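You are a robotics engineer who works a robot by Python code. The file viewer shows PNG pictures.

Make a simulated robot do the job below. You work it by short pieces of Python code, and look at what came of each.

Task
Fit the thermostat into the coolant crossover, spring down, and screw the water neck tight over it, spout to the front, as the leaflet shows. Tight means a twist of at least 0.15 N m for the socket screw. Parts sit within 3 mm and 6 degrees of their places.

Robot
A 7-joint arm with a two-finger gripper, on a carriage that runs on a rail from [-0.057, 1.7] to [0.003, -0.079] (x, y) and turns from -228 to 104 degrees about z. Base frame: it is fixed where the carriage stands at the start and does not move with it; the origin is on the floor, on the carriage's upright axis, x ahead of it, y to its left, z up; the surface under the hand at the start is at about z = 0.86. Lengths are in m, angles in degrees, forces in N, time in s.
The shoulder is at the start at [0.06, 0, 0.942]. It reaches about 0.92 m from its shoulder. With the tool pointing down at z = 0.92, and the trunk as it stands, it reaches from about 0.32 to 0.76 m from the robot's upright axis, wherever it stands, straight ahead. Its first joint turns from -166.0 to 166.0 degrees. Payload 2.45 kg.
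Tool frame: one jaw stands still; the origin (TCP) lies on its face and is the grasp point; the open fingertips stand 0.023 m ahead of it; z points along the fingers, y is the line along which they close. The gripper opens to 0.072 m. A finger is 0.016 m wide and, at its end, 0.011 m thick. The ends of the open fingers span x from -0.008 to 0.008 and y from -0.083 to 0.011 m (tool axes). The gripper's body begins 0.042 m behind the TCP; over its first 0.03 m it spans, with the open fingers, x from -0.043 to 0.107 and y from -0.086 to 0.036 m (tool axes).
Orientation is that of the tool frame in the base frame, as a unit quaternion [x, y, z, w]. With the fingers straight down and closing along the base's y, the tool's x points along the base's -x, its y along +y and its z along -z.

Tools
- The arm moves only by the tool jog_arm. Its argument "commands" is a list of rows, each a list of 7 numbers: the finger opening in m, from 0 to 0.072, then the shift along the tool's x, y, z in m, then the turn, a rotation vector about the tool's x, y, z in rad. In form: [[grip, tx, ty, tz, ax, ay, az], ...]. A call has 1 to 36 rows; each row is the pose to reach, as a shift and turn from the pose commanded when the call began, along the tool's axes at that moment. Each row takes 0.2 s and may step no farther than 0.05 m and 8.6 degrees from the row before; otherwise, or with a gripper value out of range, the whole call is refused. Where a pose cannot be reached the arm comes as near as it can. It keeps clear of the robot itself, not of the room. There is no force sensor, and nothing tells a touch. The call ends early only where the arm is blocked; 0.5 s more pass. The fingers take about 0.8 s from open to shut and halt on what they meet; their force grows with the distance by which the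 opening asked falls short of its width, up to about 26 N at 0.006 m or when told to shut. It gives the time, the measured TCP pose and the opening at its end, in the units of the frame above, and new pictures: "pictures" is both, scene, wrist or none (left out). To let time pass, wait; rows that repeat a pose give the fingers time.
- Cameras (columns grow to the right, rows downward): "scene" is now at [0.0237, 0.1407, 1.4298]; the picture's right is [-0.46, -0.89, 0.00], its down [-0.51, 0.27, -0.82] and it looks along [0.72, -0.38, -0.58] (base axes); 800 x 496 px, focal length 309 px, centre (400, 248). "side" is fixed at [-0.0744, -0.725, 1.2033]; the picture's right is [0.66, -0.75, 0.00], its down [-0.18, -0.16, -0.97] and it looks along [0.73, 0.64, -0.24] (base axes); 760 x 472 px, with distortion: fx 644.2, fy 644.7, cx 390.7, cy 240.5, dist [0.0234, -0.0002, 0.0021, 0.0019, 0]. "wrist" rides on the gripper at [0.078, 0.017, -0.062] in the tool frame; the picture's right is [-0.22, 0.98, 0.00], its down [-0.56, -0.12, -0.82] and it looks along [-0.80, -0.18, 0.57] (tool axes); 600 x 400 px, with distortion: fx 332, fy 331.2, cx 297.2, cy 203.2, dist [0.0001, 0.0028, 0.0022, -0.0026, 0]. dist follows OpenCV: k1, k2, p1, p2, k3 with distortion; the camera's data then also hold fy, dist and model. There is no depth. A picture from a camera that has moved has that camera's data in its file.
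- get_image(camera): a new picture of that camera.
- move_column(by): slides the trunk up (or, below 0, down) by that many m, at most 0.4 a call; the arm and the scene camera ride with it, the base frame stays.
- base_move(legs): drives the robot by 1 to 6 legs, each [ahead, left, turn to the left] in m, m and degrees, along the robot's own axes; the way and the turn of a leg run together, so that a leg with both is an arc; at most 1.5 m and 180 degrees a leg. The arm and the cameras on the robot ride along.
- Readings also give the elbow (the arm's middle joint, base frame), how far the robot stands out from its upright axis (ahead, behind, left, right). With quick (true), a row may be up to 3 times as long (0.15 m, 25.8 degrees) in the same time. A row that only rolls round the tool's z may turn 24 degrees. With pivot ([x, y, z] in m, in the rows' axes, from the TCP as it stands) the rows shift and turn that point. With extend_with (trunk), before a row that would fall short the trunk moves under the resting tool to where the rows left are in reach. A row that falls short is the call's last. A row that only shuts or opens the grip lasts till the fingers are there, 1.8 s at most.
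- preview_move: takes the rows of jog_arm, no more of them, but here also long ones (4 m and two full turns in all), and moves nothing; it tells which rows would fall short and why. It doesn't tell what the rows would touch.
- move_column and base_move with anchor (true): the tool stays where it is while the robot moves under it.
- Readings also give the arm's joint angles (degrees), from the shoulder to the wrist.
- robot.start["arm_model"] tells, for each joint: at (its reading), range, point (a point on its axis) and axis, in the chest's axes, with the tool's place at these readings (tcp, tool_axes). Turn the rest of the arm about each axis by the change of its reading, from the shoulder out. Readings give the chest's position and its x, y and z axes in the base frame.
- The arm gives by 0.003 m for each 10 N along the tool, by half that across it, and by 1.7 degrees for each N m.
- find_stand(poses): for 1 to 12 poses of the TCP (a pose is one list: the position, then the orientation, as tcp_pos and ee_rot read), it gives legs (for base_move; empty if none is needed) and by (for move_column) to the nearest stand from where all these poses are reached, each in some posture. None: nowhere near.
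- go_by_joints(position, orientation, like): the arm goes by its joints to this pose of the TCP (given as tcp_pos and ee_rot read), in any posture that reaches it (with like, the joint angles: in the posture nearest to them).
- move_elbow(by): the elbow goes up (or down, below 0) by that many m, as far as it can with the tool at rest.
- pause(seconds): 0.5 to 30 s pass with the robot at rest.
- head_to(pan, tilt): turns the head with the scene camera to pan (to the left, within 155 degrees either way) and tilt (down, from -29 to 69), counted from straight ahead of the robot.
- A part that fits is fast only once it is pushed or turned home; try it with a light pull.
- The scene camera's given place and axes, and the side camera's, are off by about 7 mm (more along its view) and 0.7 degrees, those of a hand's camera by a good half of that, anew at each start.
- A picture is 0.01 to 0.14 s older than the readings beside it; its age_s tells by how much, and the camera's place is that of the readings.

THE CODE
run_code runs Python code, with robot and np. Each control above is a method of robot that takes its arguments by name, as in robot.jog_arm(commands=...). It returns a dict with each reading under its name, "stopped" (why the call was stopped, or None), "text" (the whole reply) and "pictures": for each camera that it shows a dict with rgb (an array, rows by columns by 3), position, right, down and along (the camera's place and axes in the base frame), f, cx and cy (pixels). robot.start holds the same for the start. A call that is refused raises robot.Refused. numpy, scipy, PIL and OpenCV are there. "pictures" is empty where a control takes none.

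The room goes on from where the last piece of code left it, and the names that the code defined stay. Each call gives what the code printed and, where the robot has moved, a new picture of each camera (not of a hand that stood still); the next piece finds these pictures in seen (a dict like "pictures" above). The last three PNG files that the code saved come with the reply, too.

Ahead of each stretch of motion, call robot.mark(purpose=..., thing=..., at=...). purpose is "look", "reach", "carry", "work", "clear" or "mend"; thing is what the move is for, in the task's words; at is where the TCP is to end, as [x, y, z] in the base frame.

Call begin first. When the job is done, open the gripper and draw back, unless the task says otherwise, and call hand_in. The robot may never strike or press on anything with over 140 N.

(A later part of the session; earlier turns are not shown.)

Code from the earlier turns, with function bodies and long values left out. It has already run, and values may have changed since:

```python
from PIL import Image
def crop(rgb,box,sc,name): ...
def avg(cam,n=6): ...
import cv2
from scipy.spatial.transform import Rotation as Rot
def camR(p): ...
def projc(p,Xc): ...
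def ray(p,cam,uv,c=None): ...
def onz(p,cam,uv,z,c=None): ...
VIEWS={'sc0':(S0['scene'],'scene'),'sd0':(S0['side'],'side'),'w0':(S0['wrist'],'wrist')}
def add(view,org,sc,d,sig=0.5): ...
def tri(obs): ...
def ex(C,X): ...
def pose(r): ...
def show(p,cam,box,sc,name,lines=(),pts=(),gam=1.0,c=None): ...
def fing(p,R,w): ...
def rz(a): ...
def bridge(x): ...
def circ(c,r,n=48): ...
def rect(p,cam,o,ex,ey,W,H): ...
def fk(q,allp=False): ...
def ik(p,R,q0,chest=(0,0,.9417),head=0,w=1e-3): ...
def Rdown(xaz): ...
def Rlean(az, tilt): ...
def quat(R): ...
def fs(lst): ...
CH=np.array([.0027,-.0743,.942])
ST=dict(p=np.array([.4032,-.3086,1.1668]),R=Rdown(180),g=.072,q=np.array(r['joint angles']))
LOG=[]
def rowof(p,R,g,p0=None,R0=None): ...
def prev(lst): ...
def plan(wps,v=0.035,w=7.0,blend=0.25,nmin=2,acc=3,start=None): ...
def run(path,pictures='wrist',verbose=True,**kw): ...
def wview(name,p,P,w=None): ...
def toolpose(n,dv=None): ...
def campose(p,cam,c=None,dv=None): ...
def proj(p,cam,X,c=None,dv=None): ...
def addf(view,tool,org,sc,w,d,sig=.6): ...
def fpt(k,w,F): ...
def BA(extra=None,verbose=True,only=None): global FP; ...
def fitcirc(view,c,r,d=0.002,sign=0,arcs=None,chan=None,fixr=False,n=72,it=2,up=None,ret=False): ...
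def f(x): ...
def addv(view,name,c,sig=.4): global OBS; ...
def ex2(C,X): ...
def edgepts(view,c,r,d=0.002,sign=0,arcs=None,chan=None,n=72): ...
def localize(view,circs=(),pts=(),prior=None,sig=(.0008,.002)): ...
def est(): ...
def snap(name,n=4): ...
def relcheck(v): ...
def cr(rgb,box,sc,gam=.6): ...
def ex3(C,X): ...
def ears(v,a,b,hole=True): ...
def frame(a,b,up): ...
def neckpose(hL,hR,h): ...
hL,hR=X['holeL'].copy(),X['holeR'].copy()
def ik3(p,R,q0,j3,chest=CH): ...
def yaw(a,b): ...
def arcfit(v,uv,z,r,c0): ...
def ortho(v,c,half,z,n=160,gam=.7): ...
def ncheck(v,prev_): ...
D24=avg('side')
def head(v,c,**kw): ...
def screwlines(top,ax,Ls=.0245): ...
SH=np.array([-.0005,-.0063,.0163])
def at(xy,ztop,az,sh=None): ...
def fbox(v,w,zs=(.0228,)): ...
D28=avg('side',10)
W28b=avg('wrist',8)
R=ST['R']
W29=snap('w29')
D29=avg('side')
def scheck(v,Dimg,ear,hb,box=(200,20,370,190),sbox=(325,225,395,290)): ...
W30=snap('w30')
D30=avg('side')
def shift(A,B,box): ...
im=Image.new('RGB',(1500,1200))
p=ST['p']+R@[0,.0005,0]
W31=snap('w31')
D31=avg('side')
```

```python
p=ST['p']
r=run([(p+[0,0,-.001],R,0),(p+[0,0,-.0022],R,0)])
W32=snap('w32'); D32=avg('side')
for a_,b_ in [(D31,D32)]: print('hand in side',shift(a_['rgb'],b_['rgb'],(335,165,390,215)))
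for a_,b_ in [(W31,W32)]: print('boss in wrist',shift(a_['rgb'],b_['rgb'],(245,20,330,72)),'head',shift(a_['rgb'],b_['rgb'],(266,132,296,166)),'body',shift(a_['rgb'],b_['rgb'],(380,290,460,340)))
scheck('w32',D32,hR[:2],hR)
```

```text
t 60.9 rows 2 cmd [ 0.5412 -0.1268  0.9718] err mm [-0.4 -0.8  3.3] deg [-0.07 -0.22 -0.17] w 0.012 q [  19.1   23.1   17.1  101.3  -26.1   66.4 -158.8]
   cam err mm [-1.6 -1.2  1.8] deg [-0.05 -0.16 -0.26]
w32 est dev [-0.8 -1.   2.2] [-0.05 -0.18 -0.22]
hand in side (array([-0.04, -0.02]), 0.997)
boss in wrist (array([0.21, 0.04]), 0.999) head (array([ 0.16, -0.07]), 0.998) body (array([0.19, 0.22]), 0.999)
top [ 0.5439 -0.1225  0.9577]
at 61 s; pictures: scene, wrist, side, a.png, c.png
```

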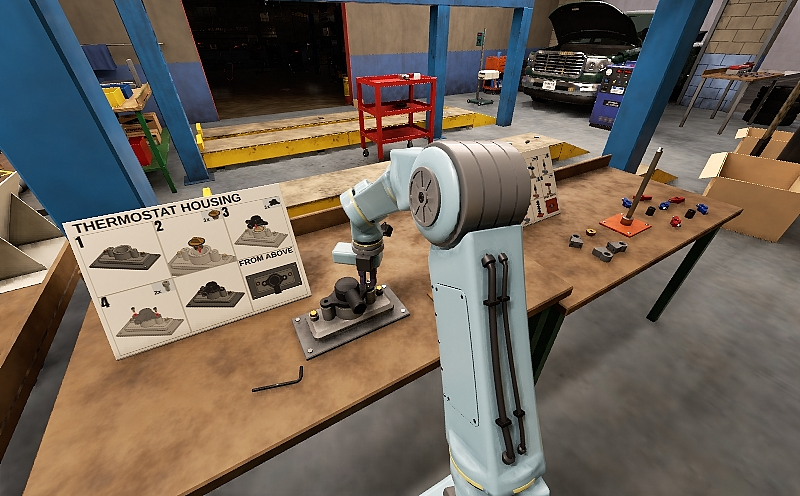

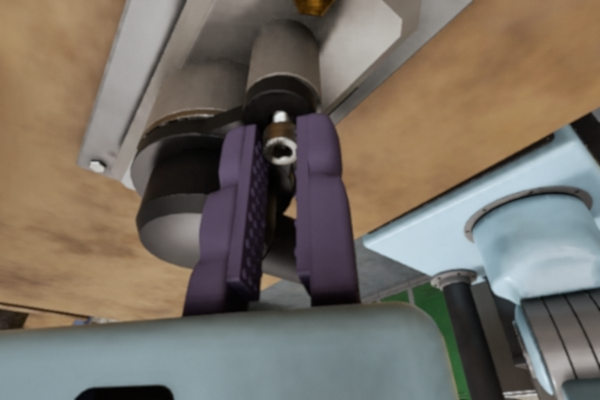

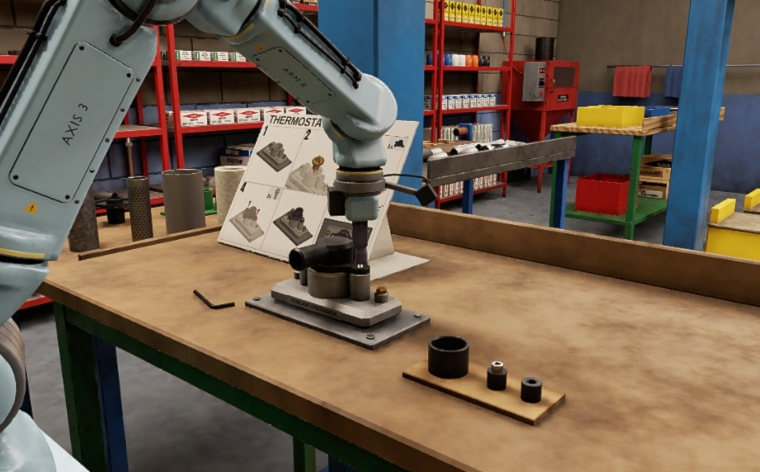

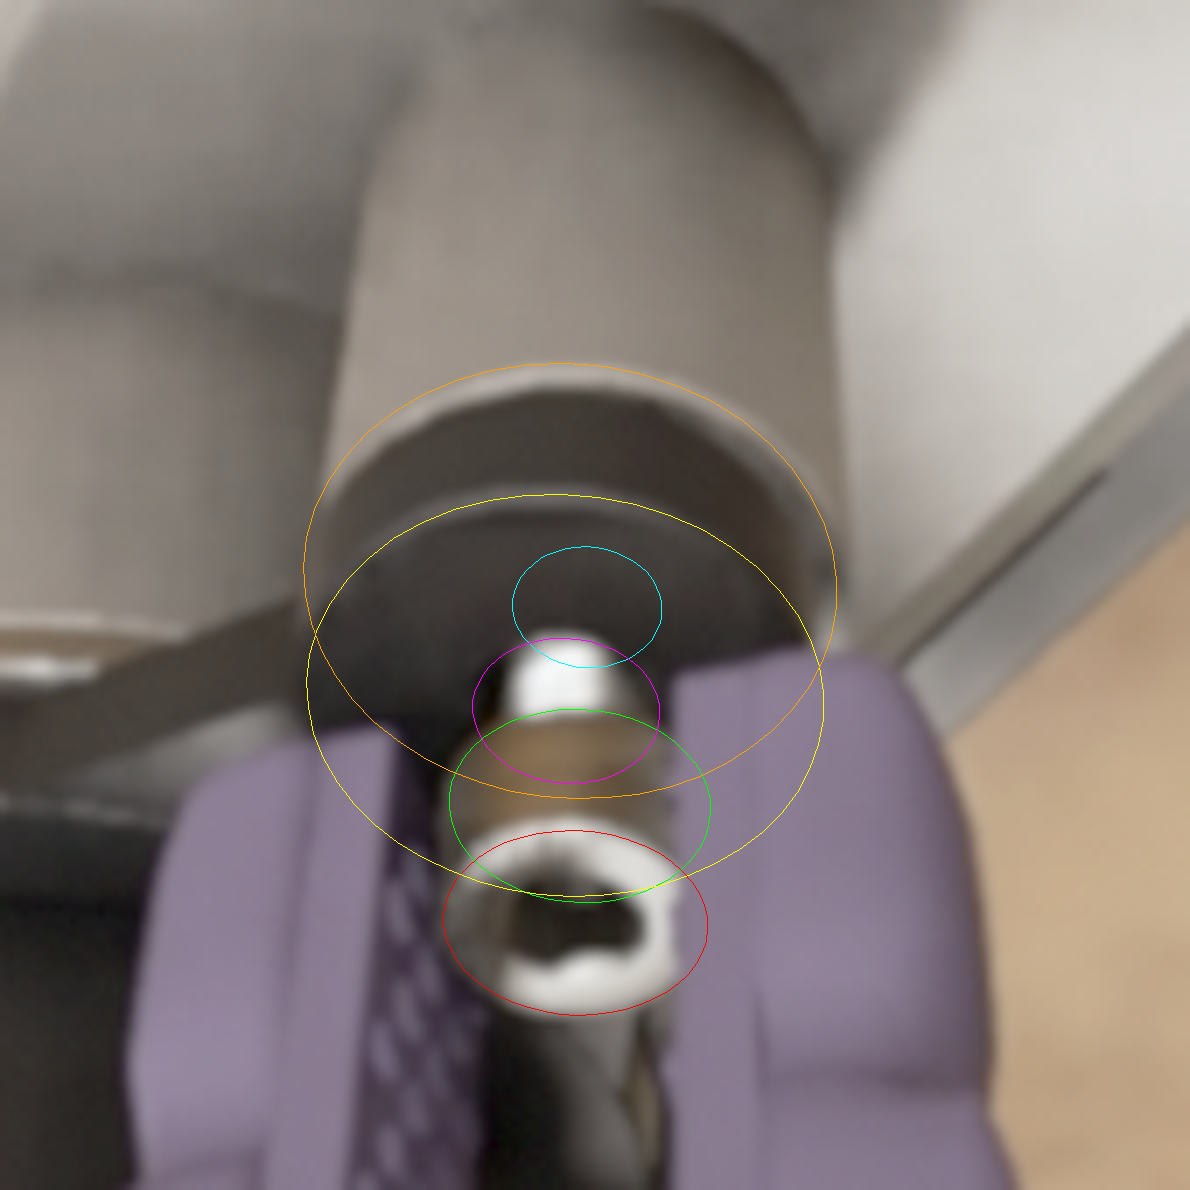

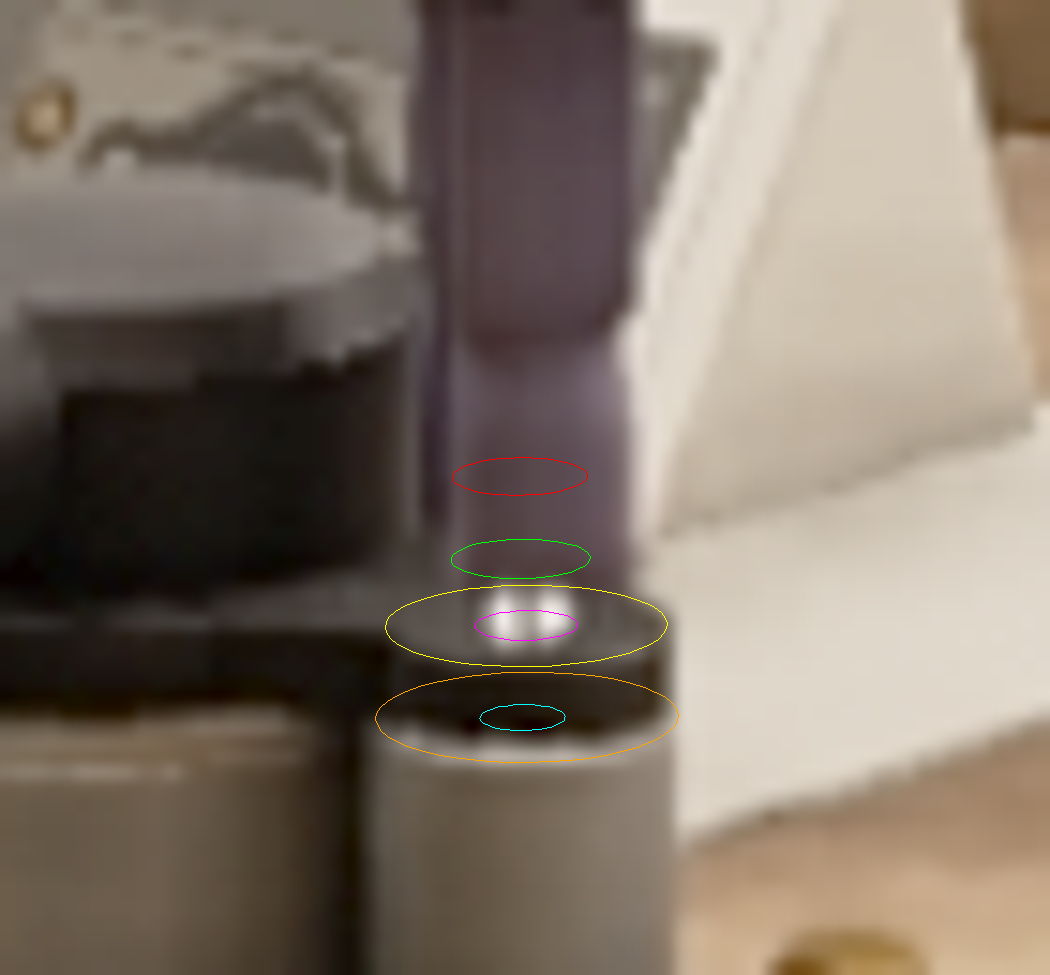

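```python
def azof(R): return np.degrees(np.arctan2(R[1,0],R[0,0]))
def roll(deg,g,dz=0,dxy=(0,0),step=20,piv=None,gs=None,ramp=2,tail=0):
    """turn about the vertical line through piv (tool axes); deg>0 clockwise from above"""
    piv=SH if piv is None else np.array(piv)
    n=int(np.ceil(abs(deg)/step+ramp-1)); vel=np.minimum(1,np.minimum(np.arange(1,n+1),np.arange(n,0,-1))/ramp); fr=np.cumsum(vel)/vel.sum()
    R0=ST['R']; d=R0.T@np.array([dxy[0],dxy[1],dz])
    rows=[[float(g if gs is None else gs(f))]+[float(v) for v in d*f]+[0.,0.,float(np.radians(deg)*f)] for f in fr]
    return rows,piv
def runrows(rows,piv,pictures='wrist',verbose=True):
    r=robot.jog_arm(commands=rows,pivot=[float(v) for v in piv],pictures=pictures)
    l=rows[-1]; R0=ST['R']; R1=R0@Rot.from_rotvec(l[4:]).as_matrix()
    ST['p']=ST['p']+R0@(piv+np.array(l[1:4]))-R1@piv; ST['R']=R1; ST['g']=l[0]; ST['q']=np.array(r['joint angles']); ST['r']=r
    p,R=pose(r); wp=r['pictures'].get('wrist')
    LOG.append(dict(cmd=(ST['p'].copy(),ST['R'].copy()),read=(p,R),cam=None if wp is None else (np.array(wp['position']),camR(wp)),w=r['width'],q=ST['q'],t=r['time_s']))
    if r['stopped']: print('STOPPED',r['text'])
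    e=est()
    if verbose: print('t',r['time_s'],'rows',len(rows),'az',round(azof(R1),1),'cmd top',ST['p']+R1@SH,'dev',np.round(e[:3]*1e3,1),np.round(np.degrees(e[3:]),2),'w',r['width'],'q',ST['q'])
    return r
robot.mark(purpose="work",thing="socket screw",at=[0.545,-0.122,0.967])
rows,piv=roll(160,0,dxy=(.0001,-.0004),step=15)
print(robot.preview_move(commands=rows,pivot=[float(v) for v in piv])['text'])
r=runrows(rows,piv)
W33=snap('w33'); D33=avg('side')
scheck('w33',D33,hR[:2],hR)
print('spout',shift(D24['rgb'],D33['rgb'],(284,244,308,272)))
```

```text
every row is in reach
t 63.7 rows 12 az 162.0 cmd top [ 0.5448 -0.1219  0.9555] dev [-0.4 -0.1  1.5] [ 0.11 -0.07 -0.1 ] w 0.012 q [ -6.9  23.6 -15.9 100.4 -10.6  66.9 -12.1]
w33 est dev [-0.4 -0.1  1.5] [ 0.11 -0.07 -0.1 ]
top [ 0.5444 -0.122   0.957 ]
spout (array([ 0.32, -0.02]), 0.987)
at 64 s; pictures: scene, wrist, side, a.png, c.png
```

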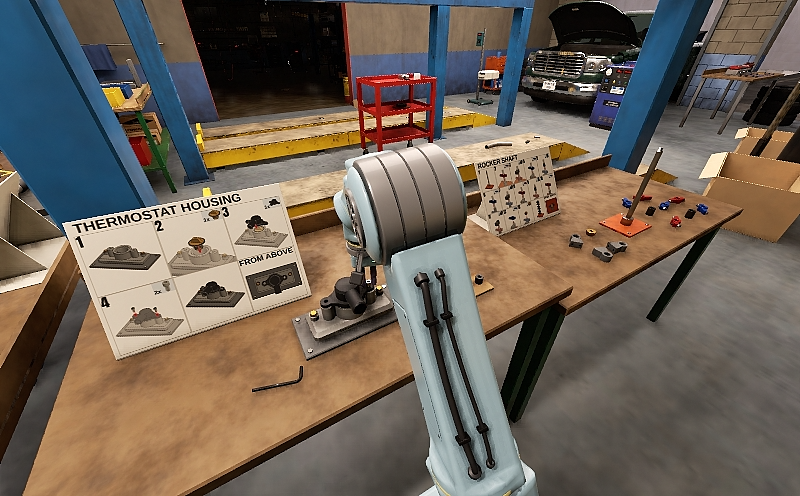

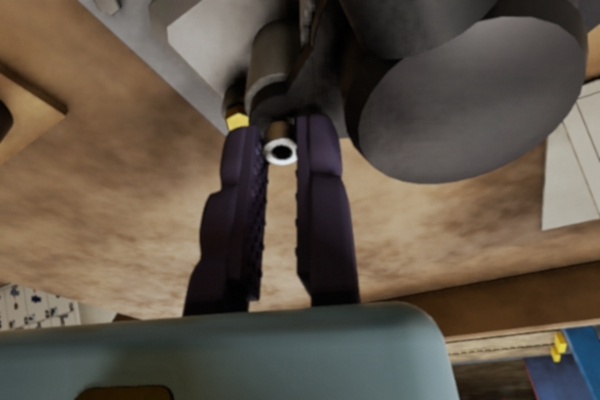

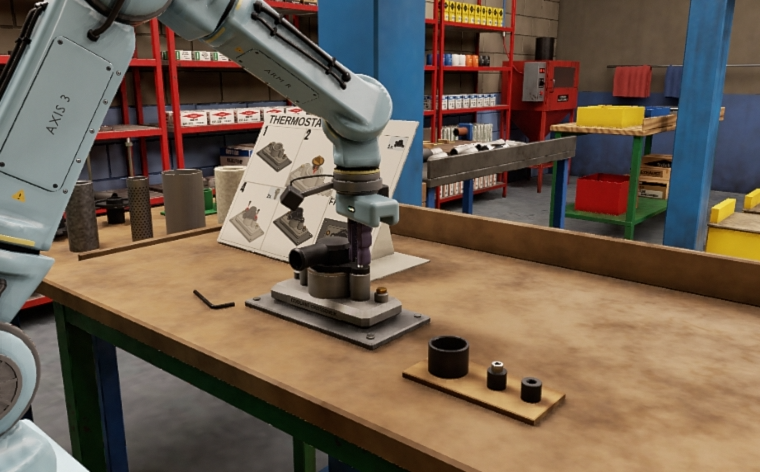

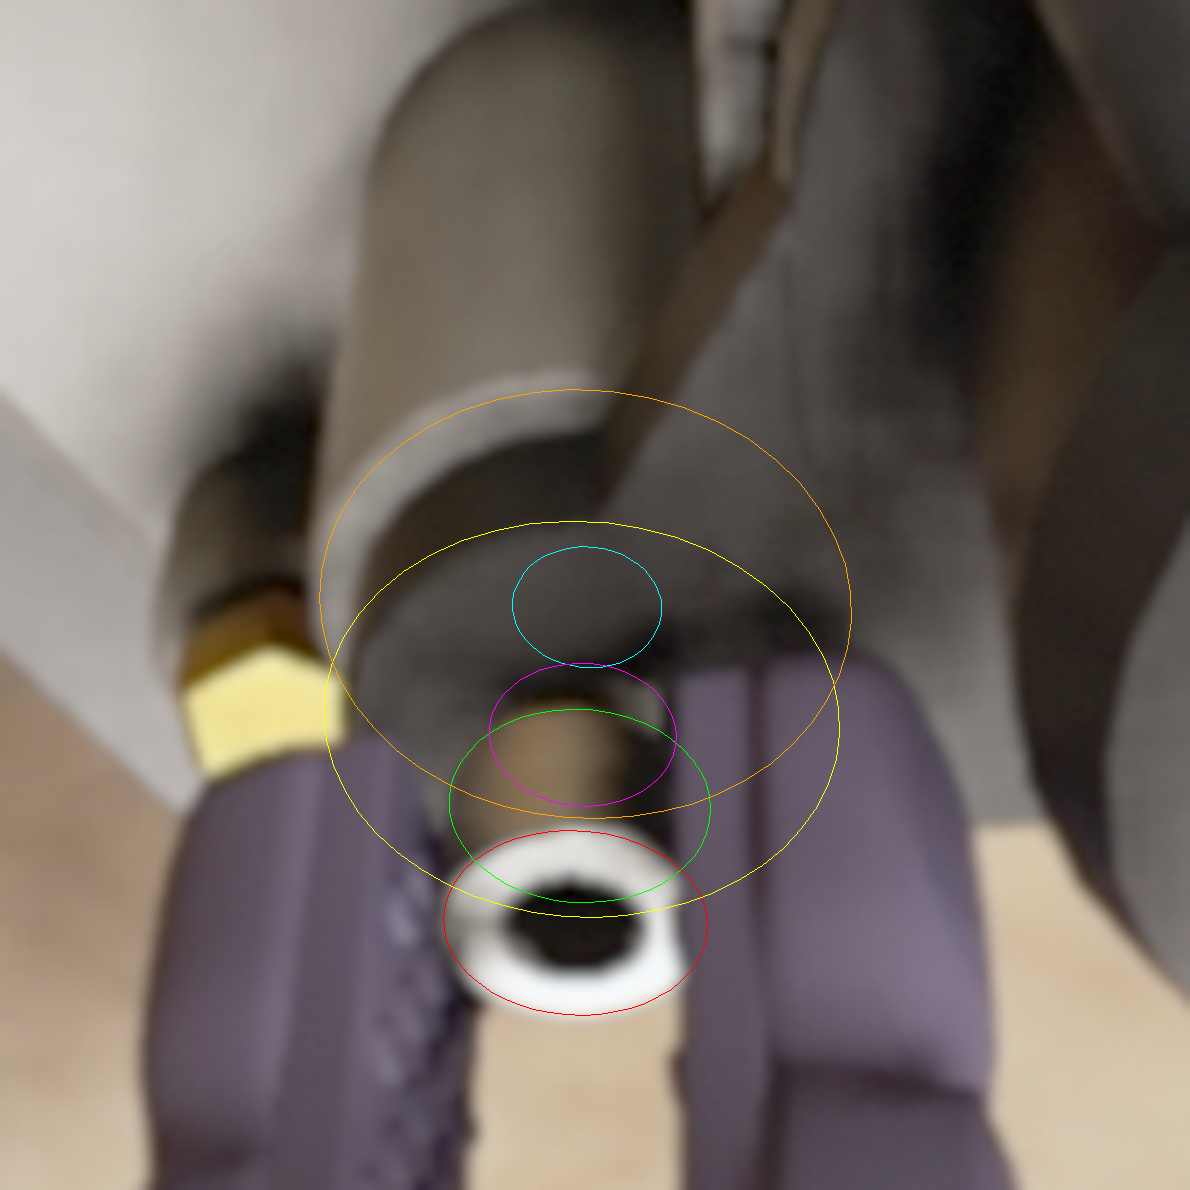

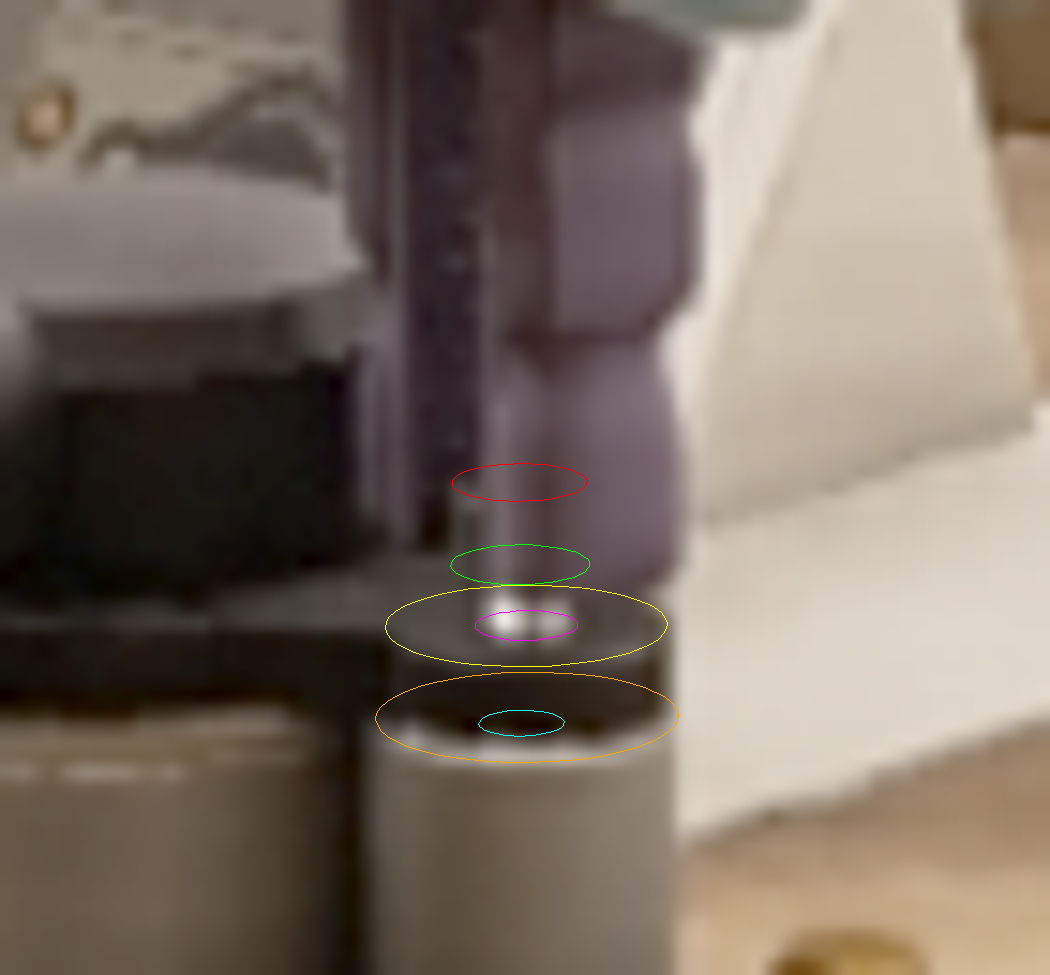

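```python
rows,piv=roll(190,0,dz=-.0003,step=20)
print(robot.preview_move(commands=rows,pivot=[float(v) for v in piv])['text'])
r=runrows(rows,piv); print([l for l in r['text'].split('\n') if 'allow' in l])
W34=snap('w34'); D34=avg('side')
scheck('w34',D34,hR[:2],hR)
print('spout',shift(D24['rgb'],D34['rgb'],(284,244,308,272)),'hand',shift(D32['rgb'],D34['rgb'],(338,172,385,195)))
```

```text
every row is in reach
Traceback (most recent call last):
  File "code58", line 4, in <module>
    r=runrows(rows,piv); print([l for l in r['text'].split('\n') if 'allow' in l])
  File "code57", line 11, in runrows
    r=robot.jog_arm(commands=rows,pivot=[float(v) for v in piv],pictures=pictures)
Refused: row 2 steps farther than a row can; nothing moved
at 64 s; pictures: scene, wrist, side
```

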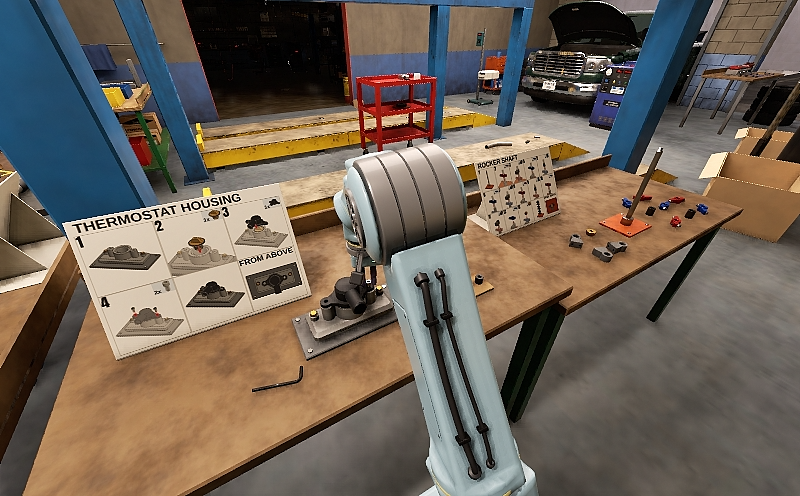

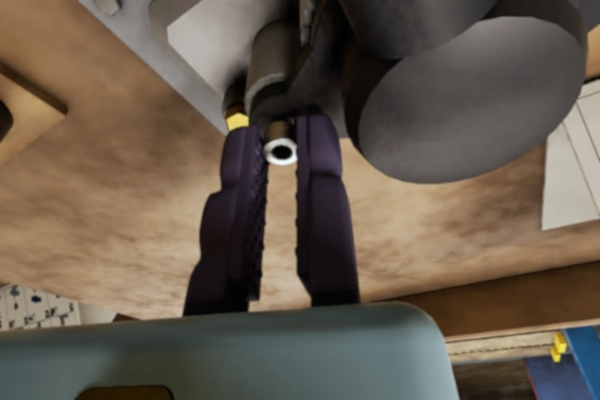

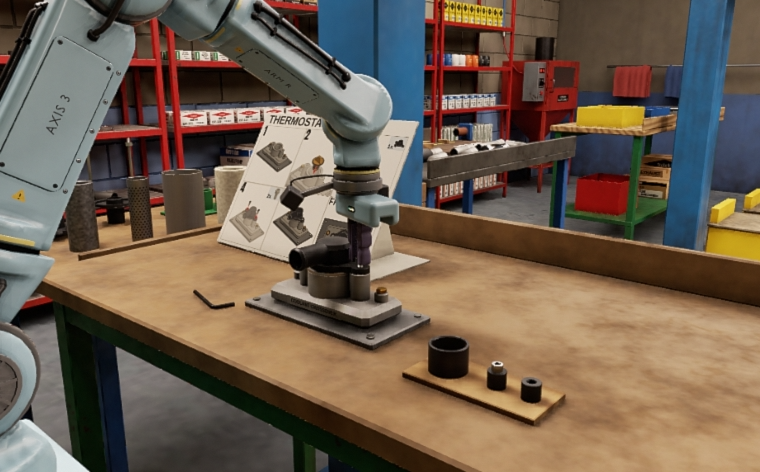

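```python
rows,piv=roll(190,0,dz=-.0003,step=16)
r=runrows(rows,piv); print([l for l in r['text'].split('\n') if 'allow' in l])
W34=snap('w34'); D34=avg('side')
scheck('w34',D34,hR[:2],hR)
print('spout',shift(D24['rgb'],D34['rgb'],(284,244,308,272)),'hand',shift(D32['rgb'],D34['rgb'],(338,172,385,195)))
```

```text
t 66.6 rows 13 az -28.0 cmd top [ 0.5448 -0.1219  0.9552] dev [-0.8 -0.5  1. ] [ 0.18 -0.22 -0.2 ] w 0.012 q [-38.5  39.4 -69.2 101.2  17.   80.7 142.6]
["joints allow a turn about the tool's z of: [110.0, -360.0]"]
w34 est dev [-0.8 -0.5  1. ] [ 0.18 -0.22 -0.2 ]
top [ 0.5441 -0.1224  0.9562]
spout (array([0.29, 0.02]), 0.986) hand (array([-0.76,  1.63]), 0.879)
at 67 s; pictures: scene, wrist, side, a.png, c.png
```

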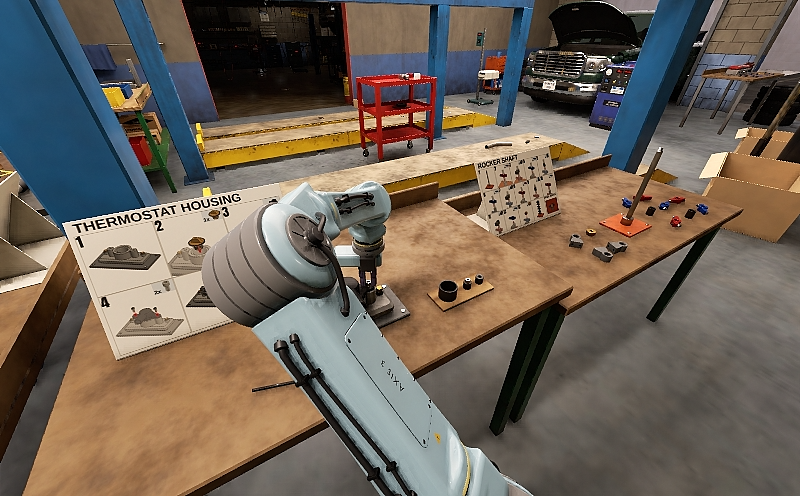

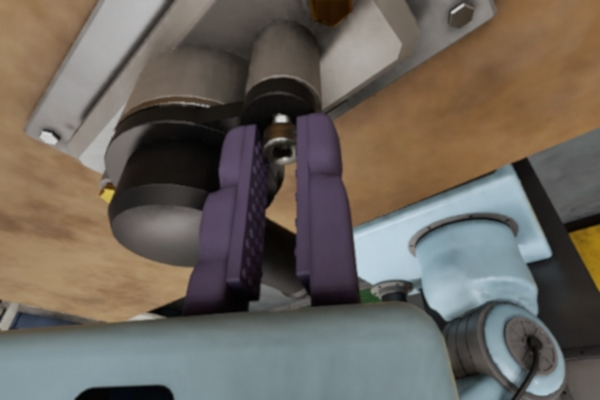

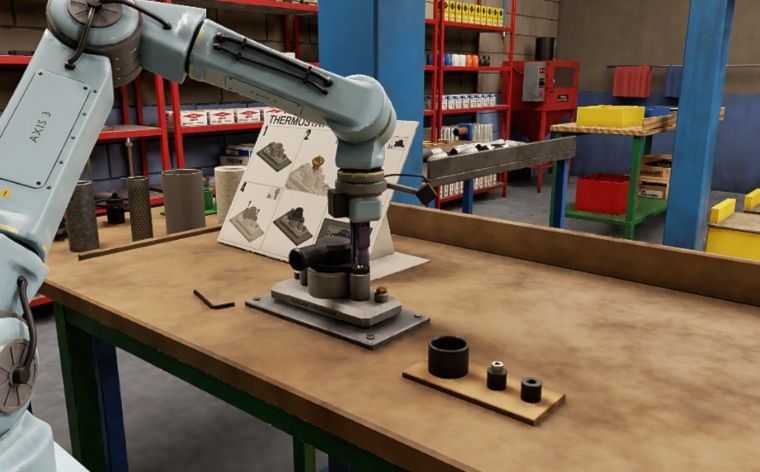

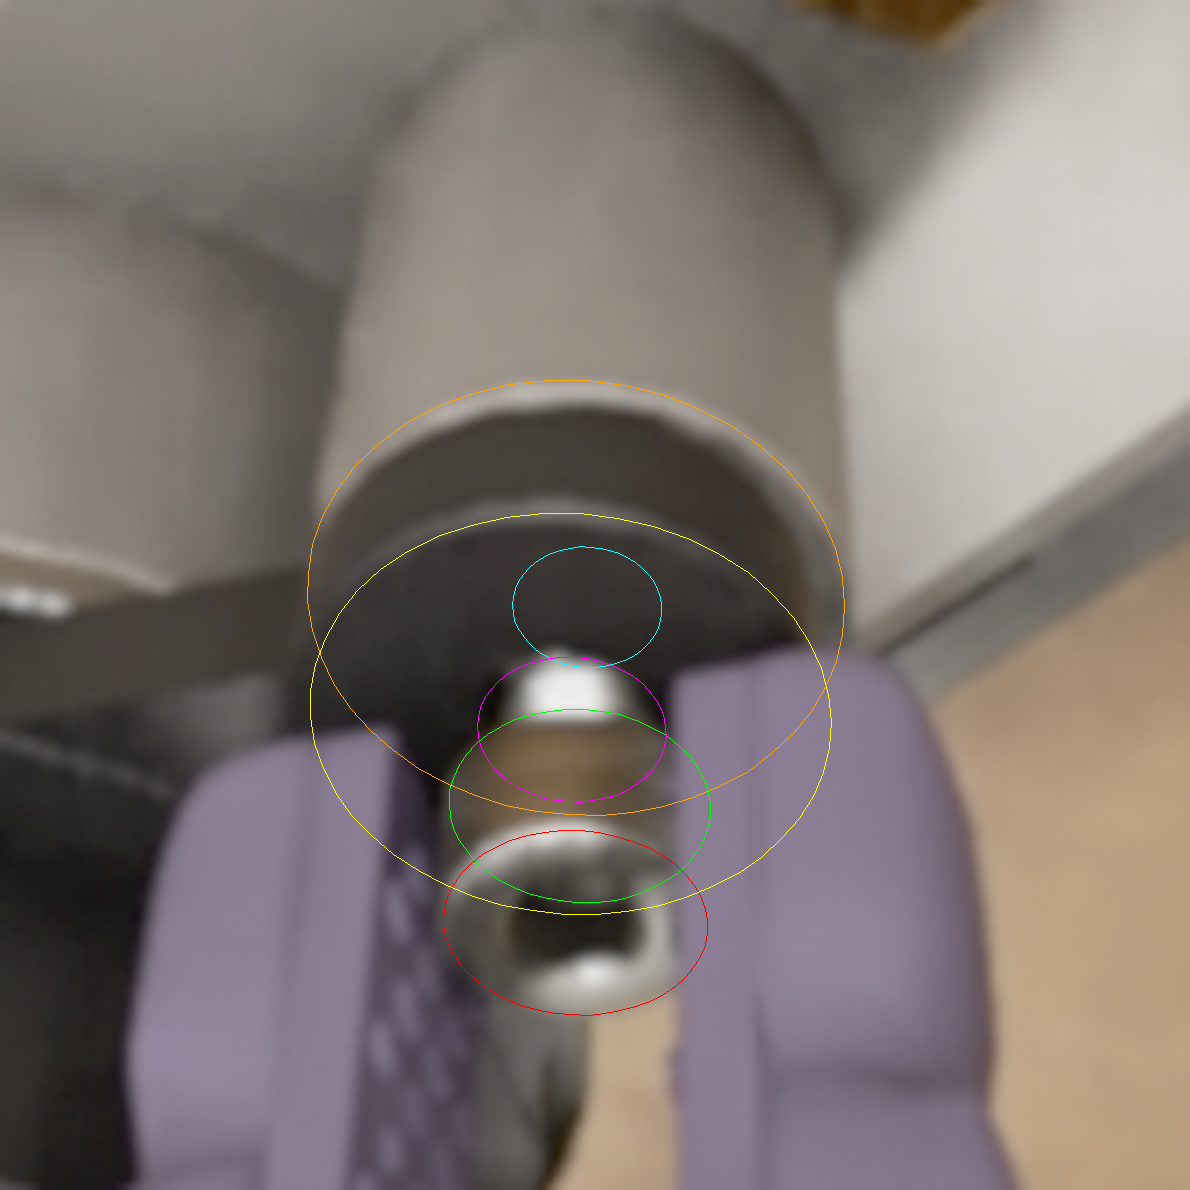

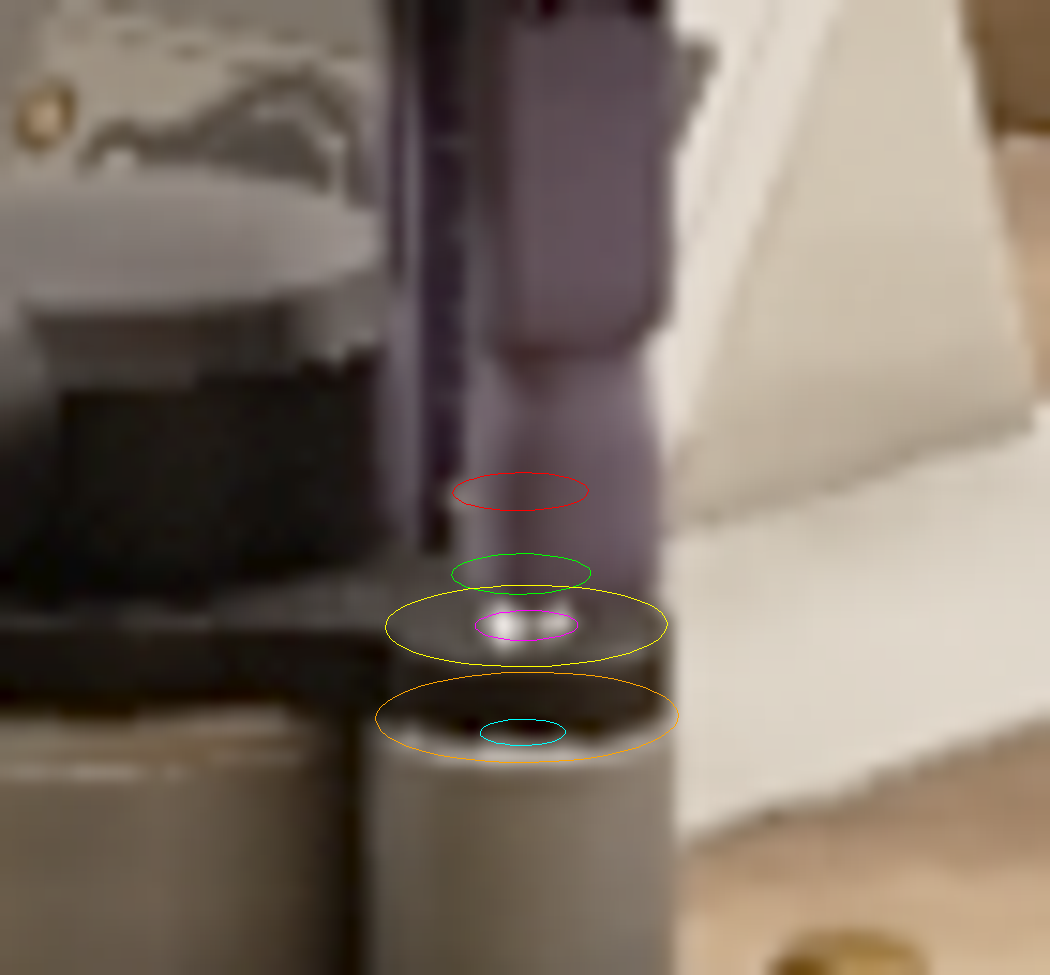

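```python
ST['az']=-28.0
def spose(az,ax,zt,yo,xo=-.0005,zo=.0163):
    R=Rdown(az); return np.array([ax[0],ax[1],zt])-R@np.array([xo,-yo,zo]),R
def spinrun(seq,pictures='wrist',verbose=True):
    """seq: list of (az,axis,ztop,yoff,grip[,zo])"""
    rows=[]
    for s_ in seq:
        p,R=spose(*s_[:4],zo=(s_[5] if len(s_)>5 else .0163)); rows.append([float(s_[4])]+[float(v) for v in ST['R'].T@(p-ST['p'])]+[0.,0.,float(np.radians(ST['az']-s_[0]))])
    r=robot.jog_arm(commands=rows,pictures=pictures)
    ST.update(p=p,R=R,g=seq[-1][4],az=seq[-1][0],q=np.array(r['joint angles']),r=r)
    pp_,RR=pose(r); wp=r['pictures'].get('wrist')
    LOG.append(dict(cmd=(p.copy(),R.copy()),read=(pp_,RR),cam=None if wp is None else (np.array(wp['position']),camR(wp)),w=r['width'],q=ST['q'],t=r['time_s']))
    if r['stopped']: print('STOPPED',r['text'])
    e=est()
    if verbose: print('t',r['time_s'],'rows',len(rows),'az',round(ST['az'],1),'zt',round(seq[-1][2],4),'dev',np.round(e[:3]*1e3,1),np.round(np.degrees(e[3:]),2),'w',r['width'],'q',ST['q'])
    return r
def prof(deg,step,ramp=2):
    n=int(np.ceil(abs(deg)/step+ramp-1)); vel=np.minimum(1,np.minimum(np.arange(1,n+1),np.arange(n,0,-1))/ramp); return np.cumsum(vel)/vel.sum()
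def unwind(ax,zt,az1,g=.0175,yo=.0086,step=12.8):
    a0=ST['az']
    seq=[(a0,ax,zt,.0063,ST['g']),(a0,ax,zt,.0063,g),(a0,ax,zt,yo,g)]+[(a0+(az1-a0)*f,ax,zt,yo,g) for f in prof(az1-a0,step)]
    return seq
AXR=np.array([.5448,-.1219]); print(spose(-28,AXR,.9552,.0063)[0]-ST['p'])
seq=unwind(AXR,.9562,325); print(len(seq))
r=spinrun(seq)
W35=snap('w35'); D35=avg('side')
def hview(v,zt,name='a.png'):
    tp,tR=toolpose(v); c=tp+tR@[-.0005,-.0085,0]; c[2]=zt
    show(*VIEWS[v],(220,60,350,190),8,name,screwlines(c,np.array([0,0,-1.]))[:2],gam=.6)
hview('w35',.9562)
show(D35,'side',(325,225,395,290),15,'c.png',gam=.6)
```

```text
[ 0.  0. -0.]
32
t 73.5 rows 32 az 325.0 zt 0.9562 dev [-0.3 -0.8  0.8] [-0.17 -0.02  0.01] w 0.0172 q [  20.8   23.3   19.   101.3  -27.2   66.6 -161.5]
w35 est dev [-0.3 -0.8  0.8] [-0.17 -0.02  0.01]
at 74 s; pictures: scene, wrist, side, a.png, c.png
```

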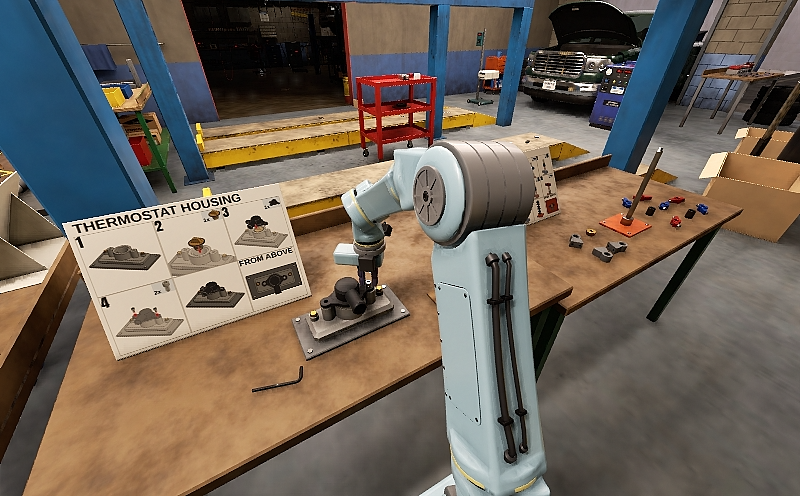

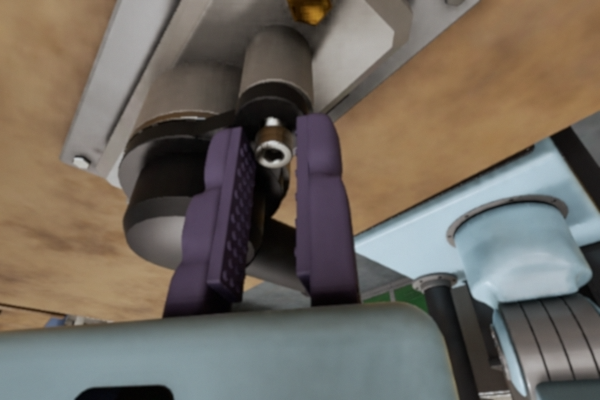

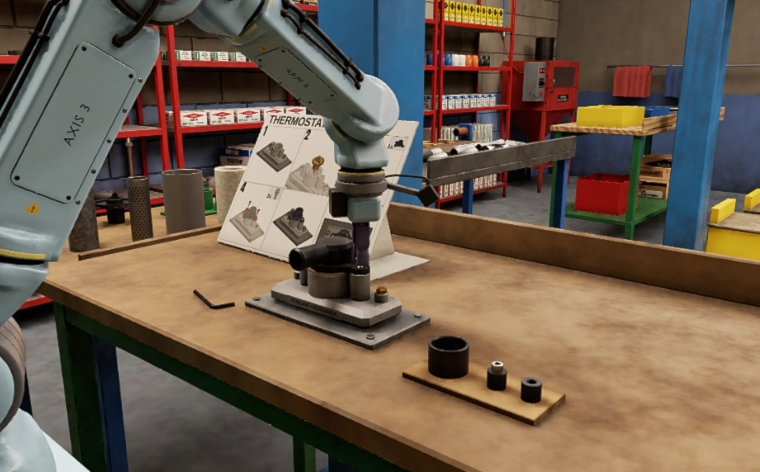

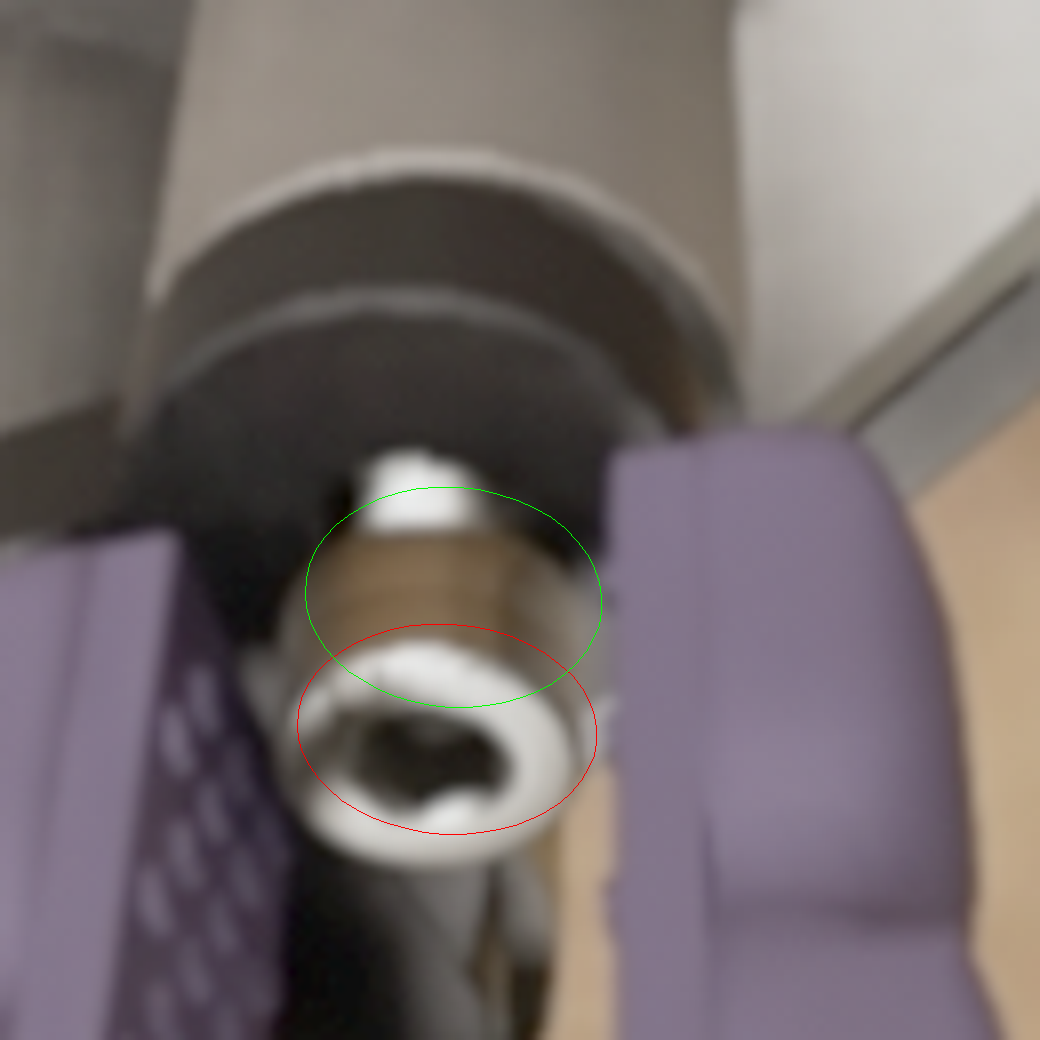

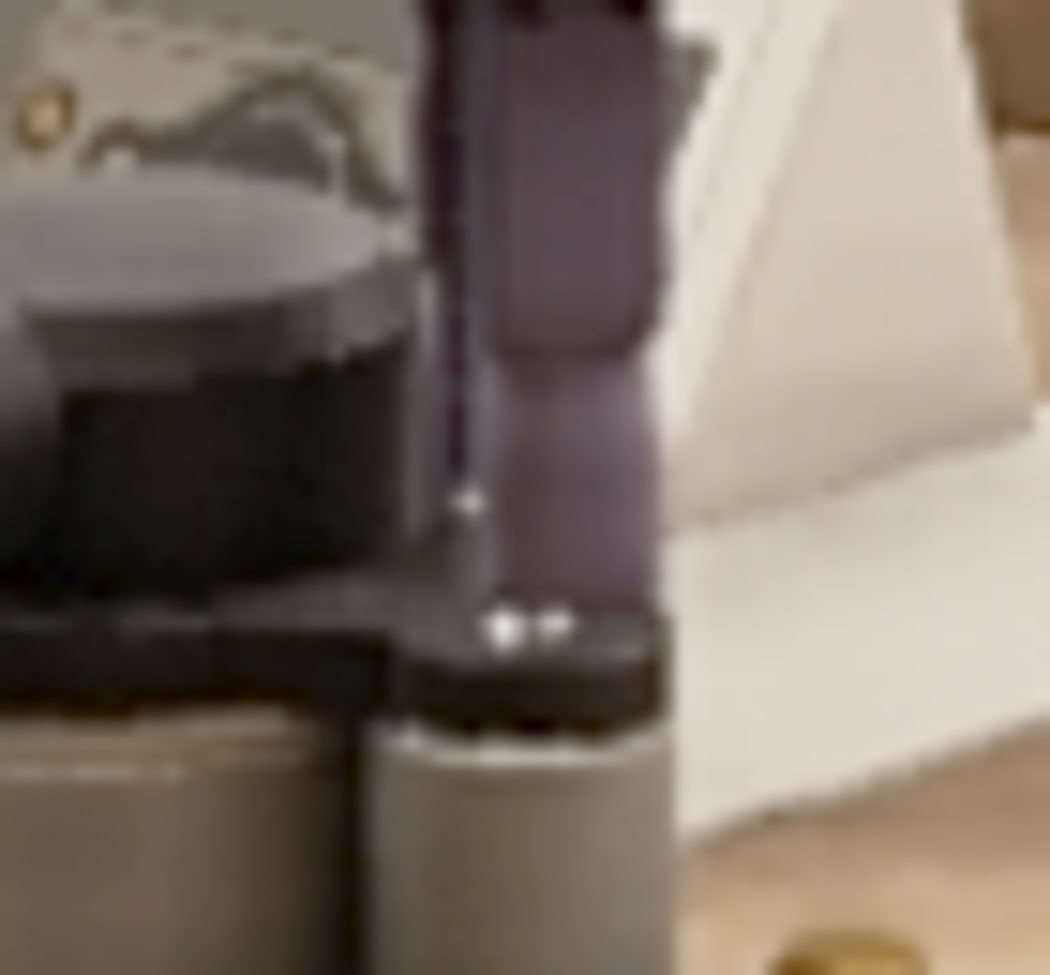

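```python
def headh(v,hb,arc=None,zt0=.955,yo=.0063,dbg=None):
    p,cam=VIEWS[v]; tp,tR=toolpose(v); az=azof(tR)
    c=tp+tR@[-.0005,-yo,0]; c[2]=hb[2]
    for d in (.0016,.0007):
        f=fitcirc(v,c,.0142,d=d,sign=-1,arcs=[(az-35,az+35)] if arc is None else arc,fixr=True,it=1); c=f[0]
    # head: dark socket inside bright ring -> use outer ring edges
    h=tp+tR@[-.0005,-yo,.0163]
    g=fitcirc(v,h,.0063,d=.002,sign=-1,arcs=[(az-50,az+40),(az+140,az+220)],fixr=True); g=fitcirc(v,g[0],.0063,d=.001,sign=-1,arcs=[(az-50,az+40),(az+140,az+220)],fixr=True)
    t,_=campose(p,cam); d=g[0]-t; ex=tR[:,0].copy(); ex[2]=0
    k=((c-t)@ex)/(d@ex); H=t+k*d
    if dbg: show(p,cam,(220,50,350,190),7,dbg,[circ(c,.0142),circ(g[0],.0063)],gam=.6)
    return round(H[2],4),np.round(tR.T@(H-tp)*1e3,1),np.round(c,4),f[2],g[2]
for v in ['w31','w32','w34']: print(v,headh(v,hR))
print(headh('w35',hR,yo=.009,dbg='a.png'))
```

```text
w31 (np.float64(0.958), array([-0.1, -6.7, 16.4]), array([ 0.5443, -0.1224,  0.9341]), np.float64(0.056), np.float64(0.104))
w32 (np.float64(0.9578), array([ 0. , -6.6, 16.2]), array([ 0.5445, -0.1227,  0.9341]), np.float64(0.062), np.float64(0.112))
w34 (np.float64(0.9563), array([ 0.1, -6.1, 16.2]), array([ 0.5449, -0.1223,  0.9341]), np.float64(0.08), np.float64(0.045))
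(np.float64(0.9568), array([-1.3, -9.9, 16.6]), array([ 0.5445, -0.1213,  0.9341]), np.float64(0.046), np.float64(0.119))
at 74 s; pictures: a.png
```

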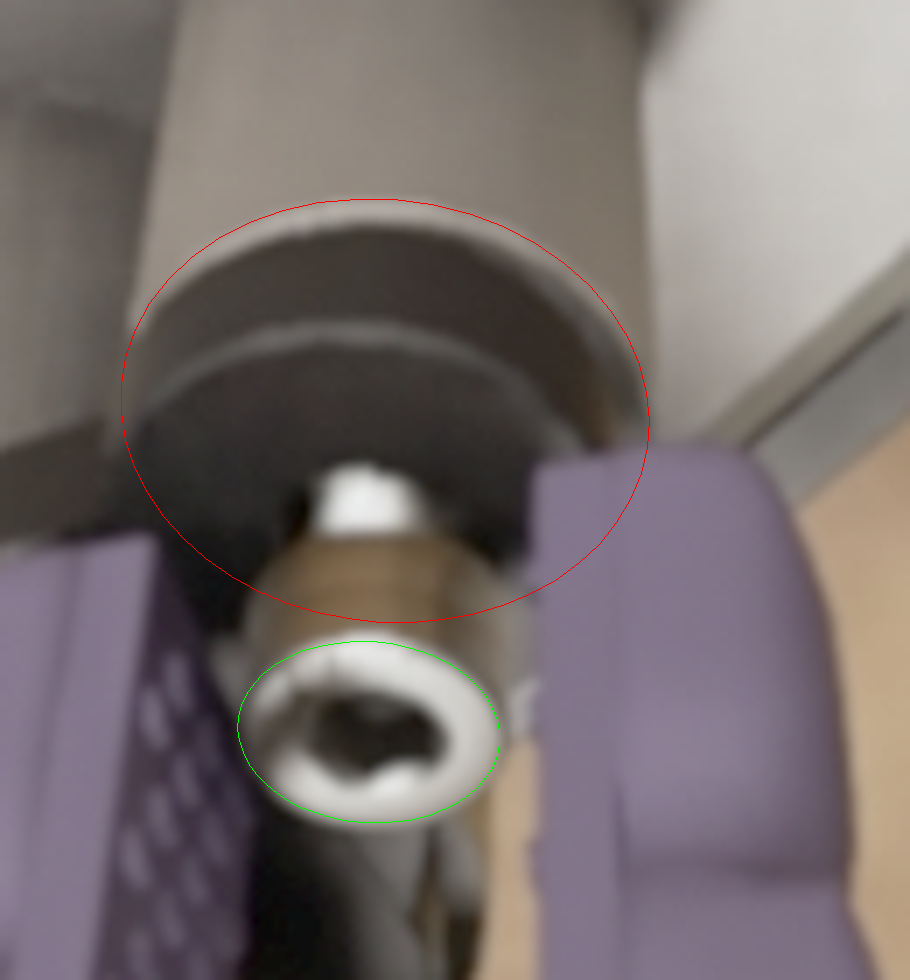

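```python
def stroke(ax,zt,az1,pitch=.0014,pre=.0004,step=16,zo=.0163):
    a0=ST['az']
    seq=[(a0,ax,zt,.0061,ST['g'],zo),(a0,ax,zt,.0061,0.0,zo)]
    for f in prof(a0-az1,step): seq.append((a0+(az1-a0)*f,ax,zt-pitch*(a0-az1)/360*f-pre*min(1,f*6),.0063,0.0,zo))
    return seq
r=spinrun(stroke(AXR,.9563,-42))
W36=snap('w36'); D36=avg('side'); print(headh('w36',hR,dbg='a.png'))
print('spout',shift(D24['rgb'],D36['rgb'],(284,244,308,272)))
```

```text
t 79.5 rows 26 az -42.0 zt 0.9545 dev [-0.7 -0.7  0.9] [ 0.18  0.07 -0.37] w 0.0118 q [-40.1  42.3 -73.5 101.4  19.1  83.8 152.7]
w36 est dev [-0.7 -0.7  0.9] [ 0.18  0.07 -0.37]
(np.float64(0.9553), array([-0.3, -6.4, 16.4]), array([ 0.5442, -0.1227,  0.9341]), np.float64(0.026), np.float64(0.103))
spout (array([ 0.33, -0.02]), 0.985)
at 79 s; pictures: scene, wrist, side, a.png
```

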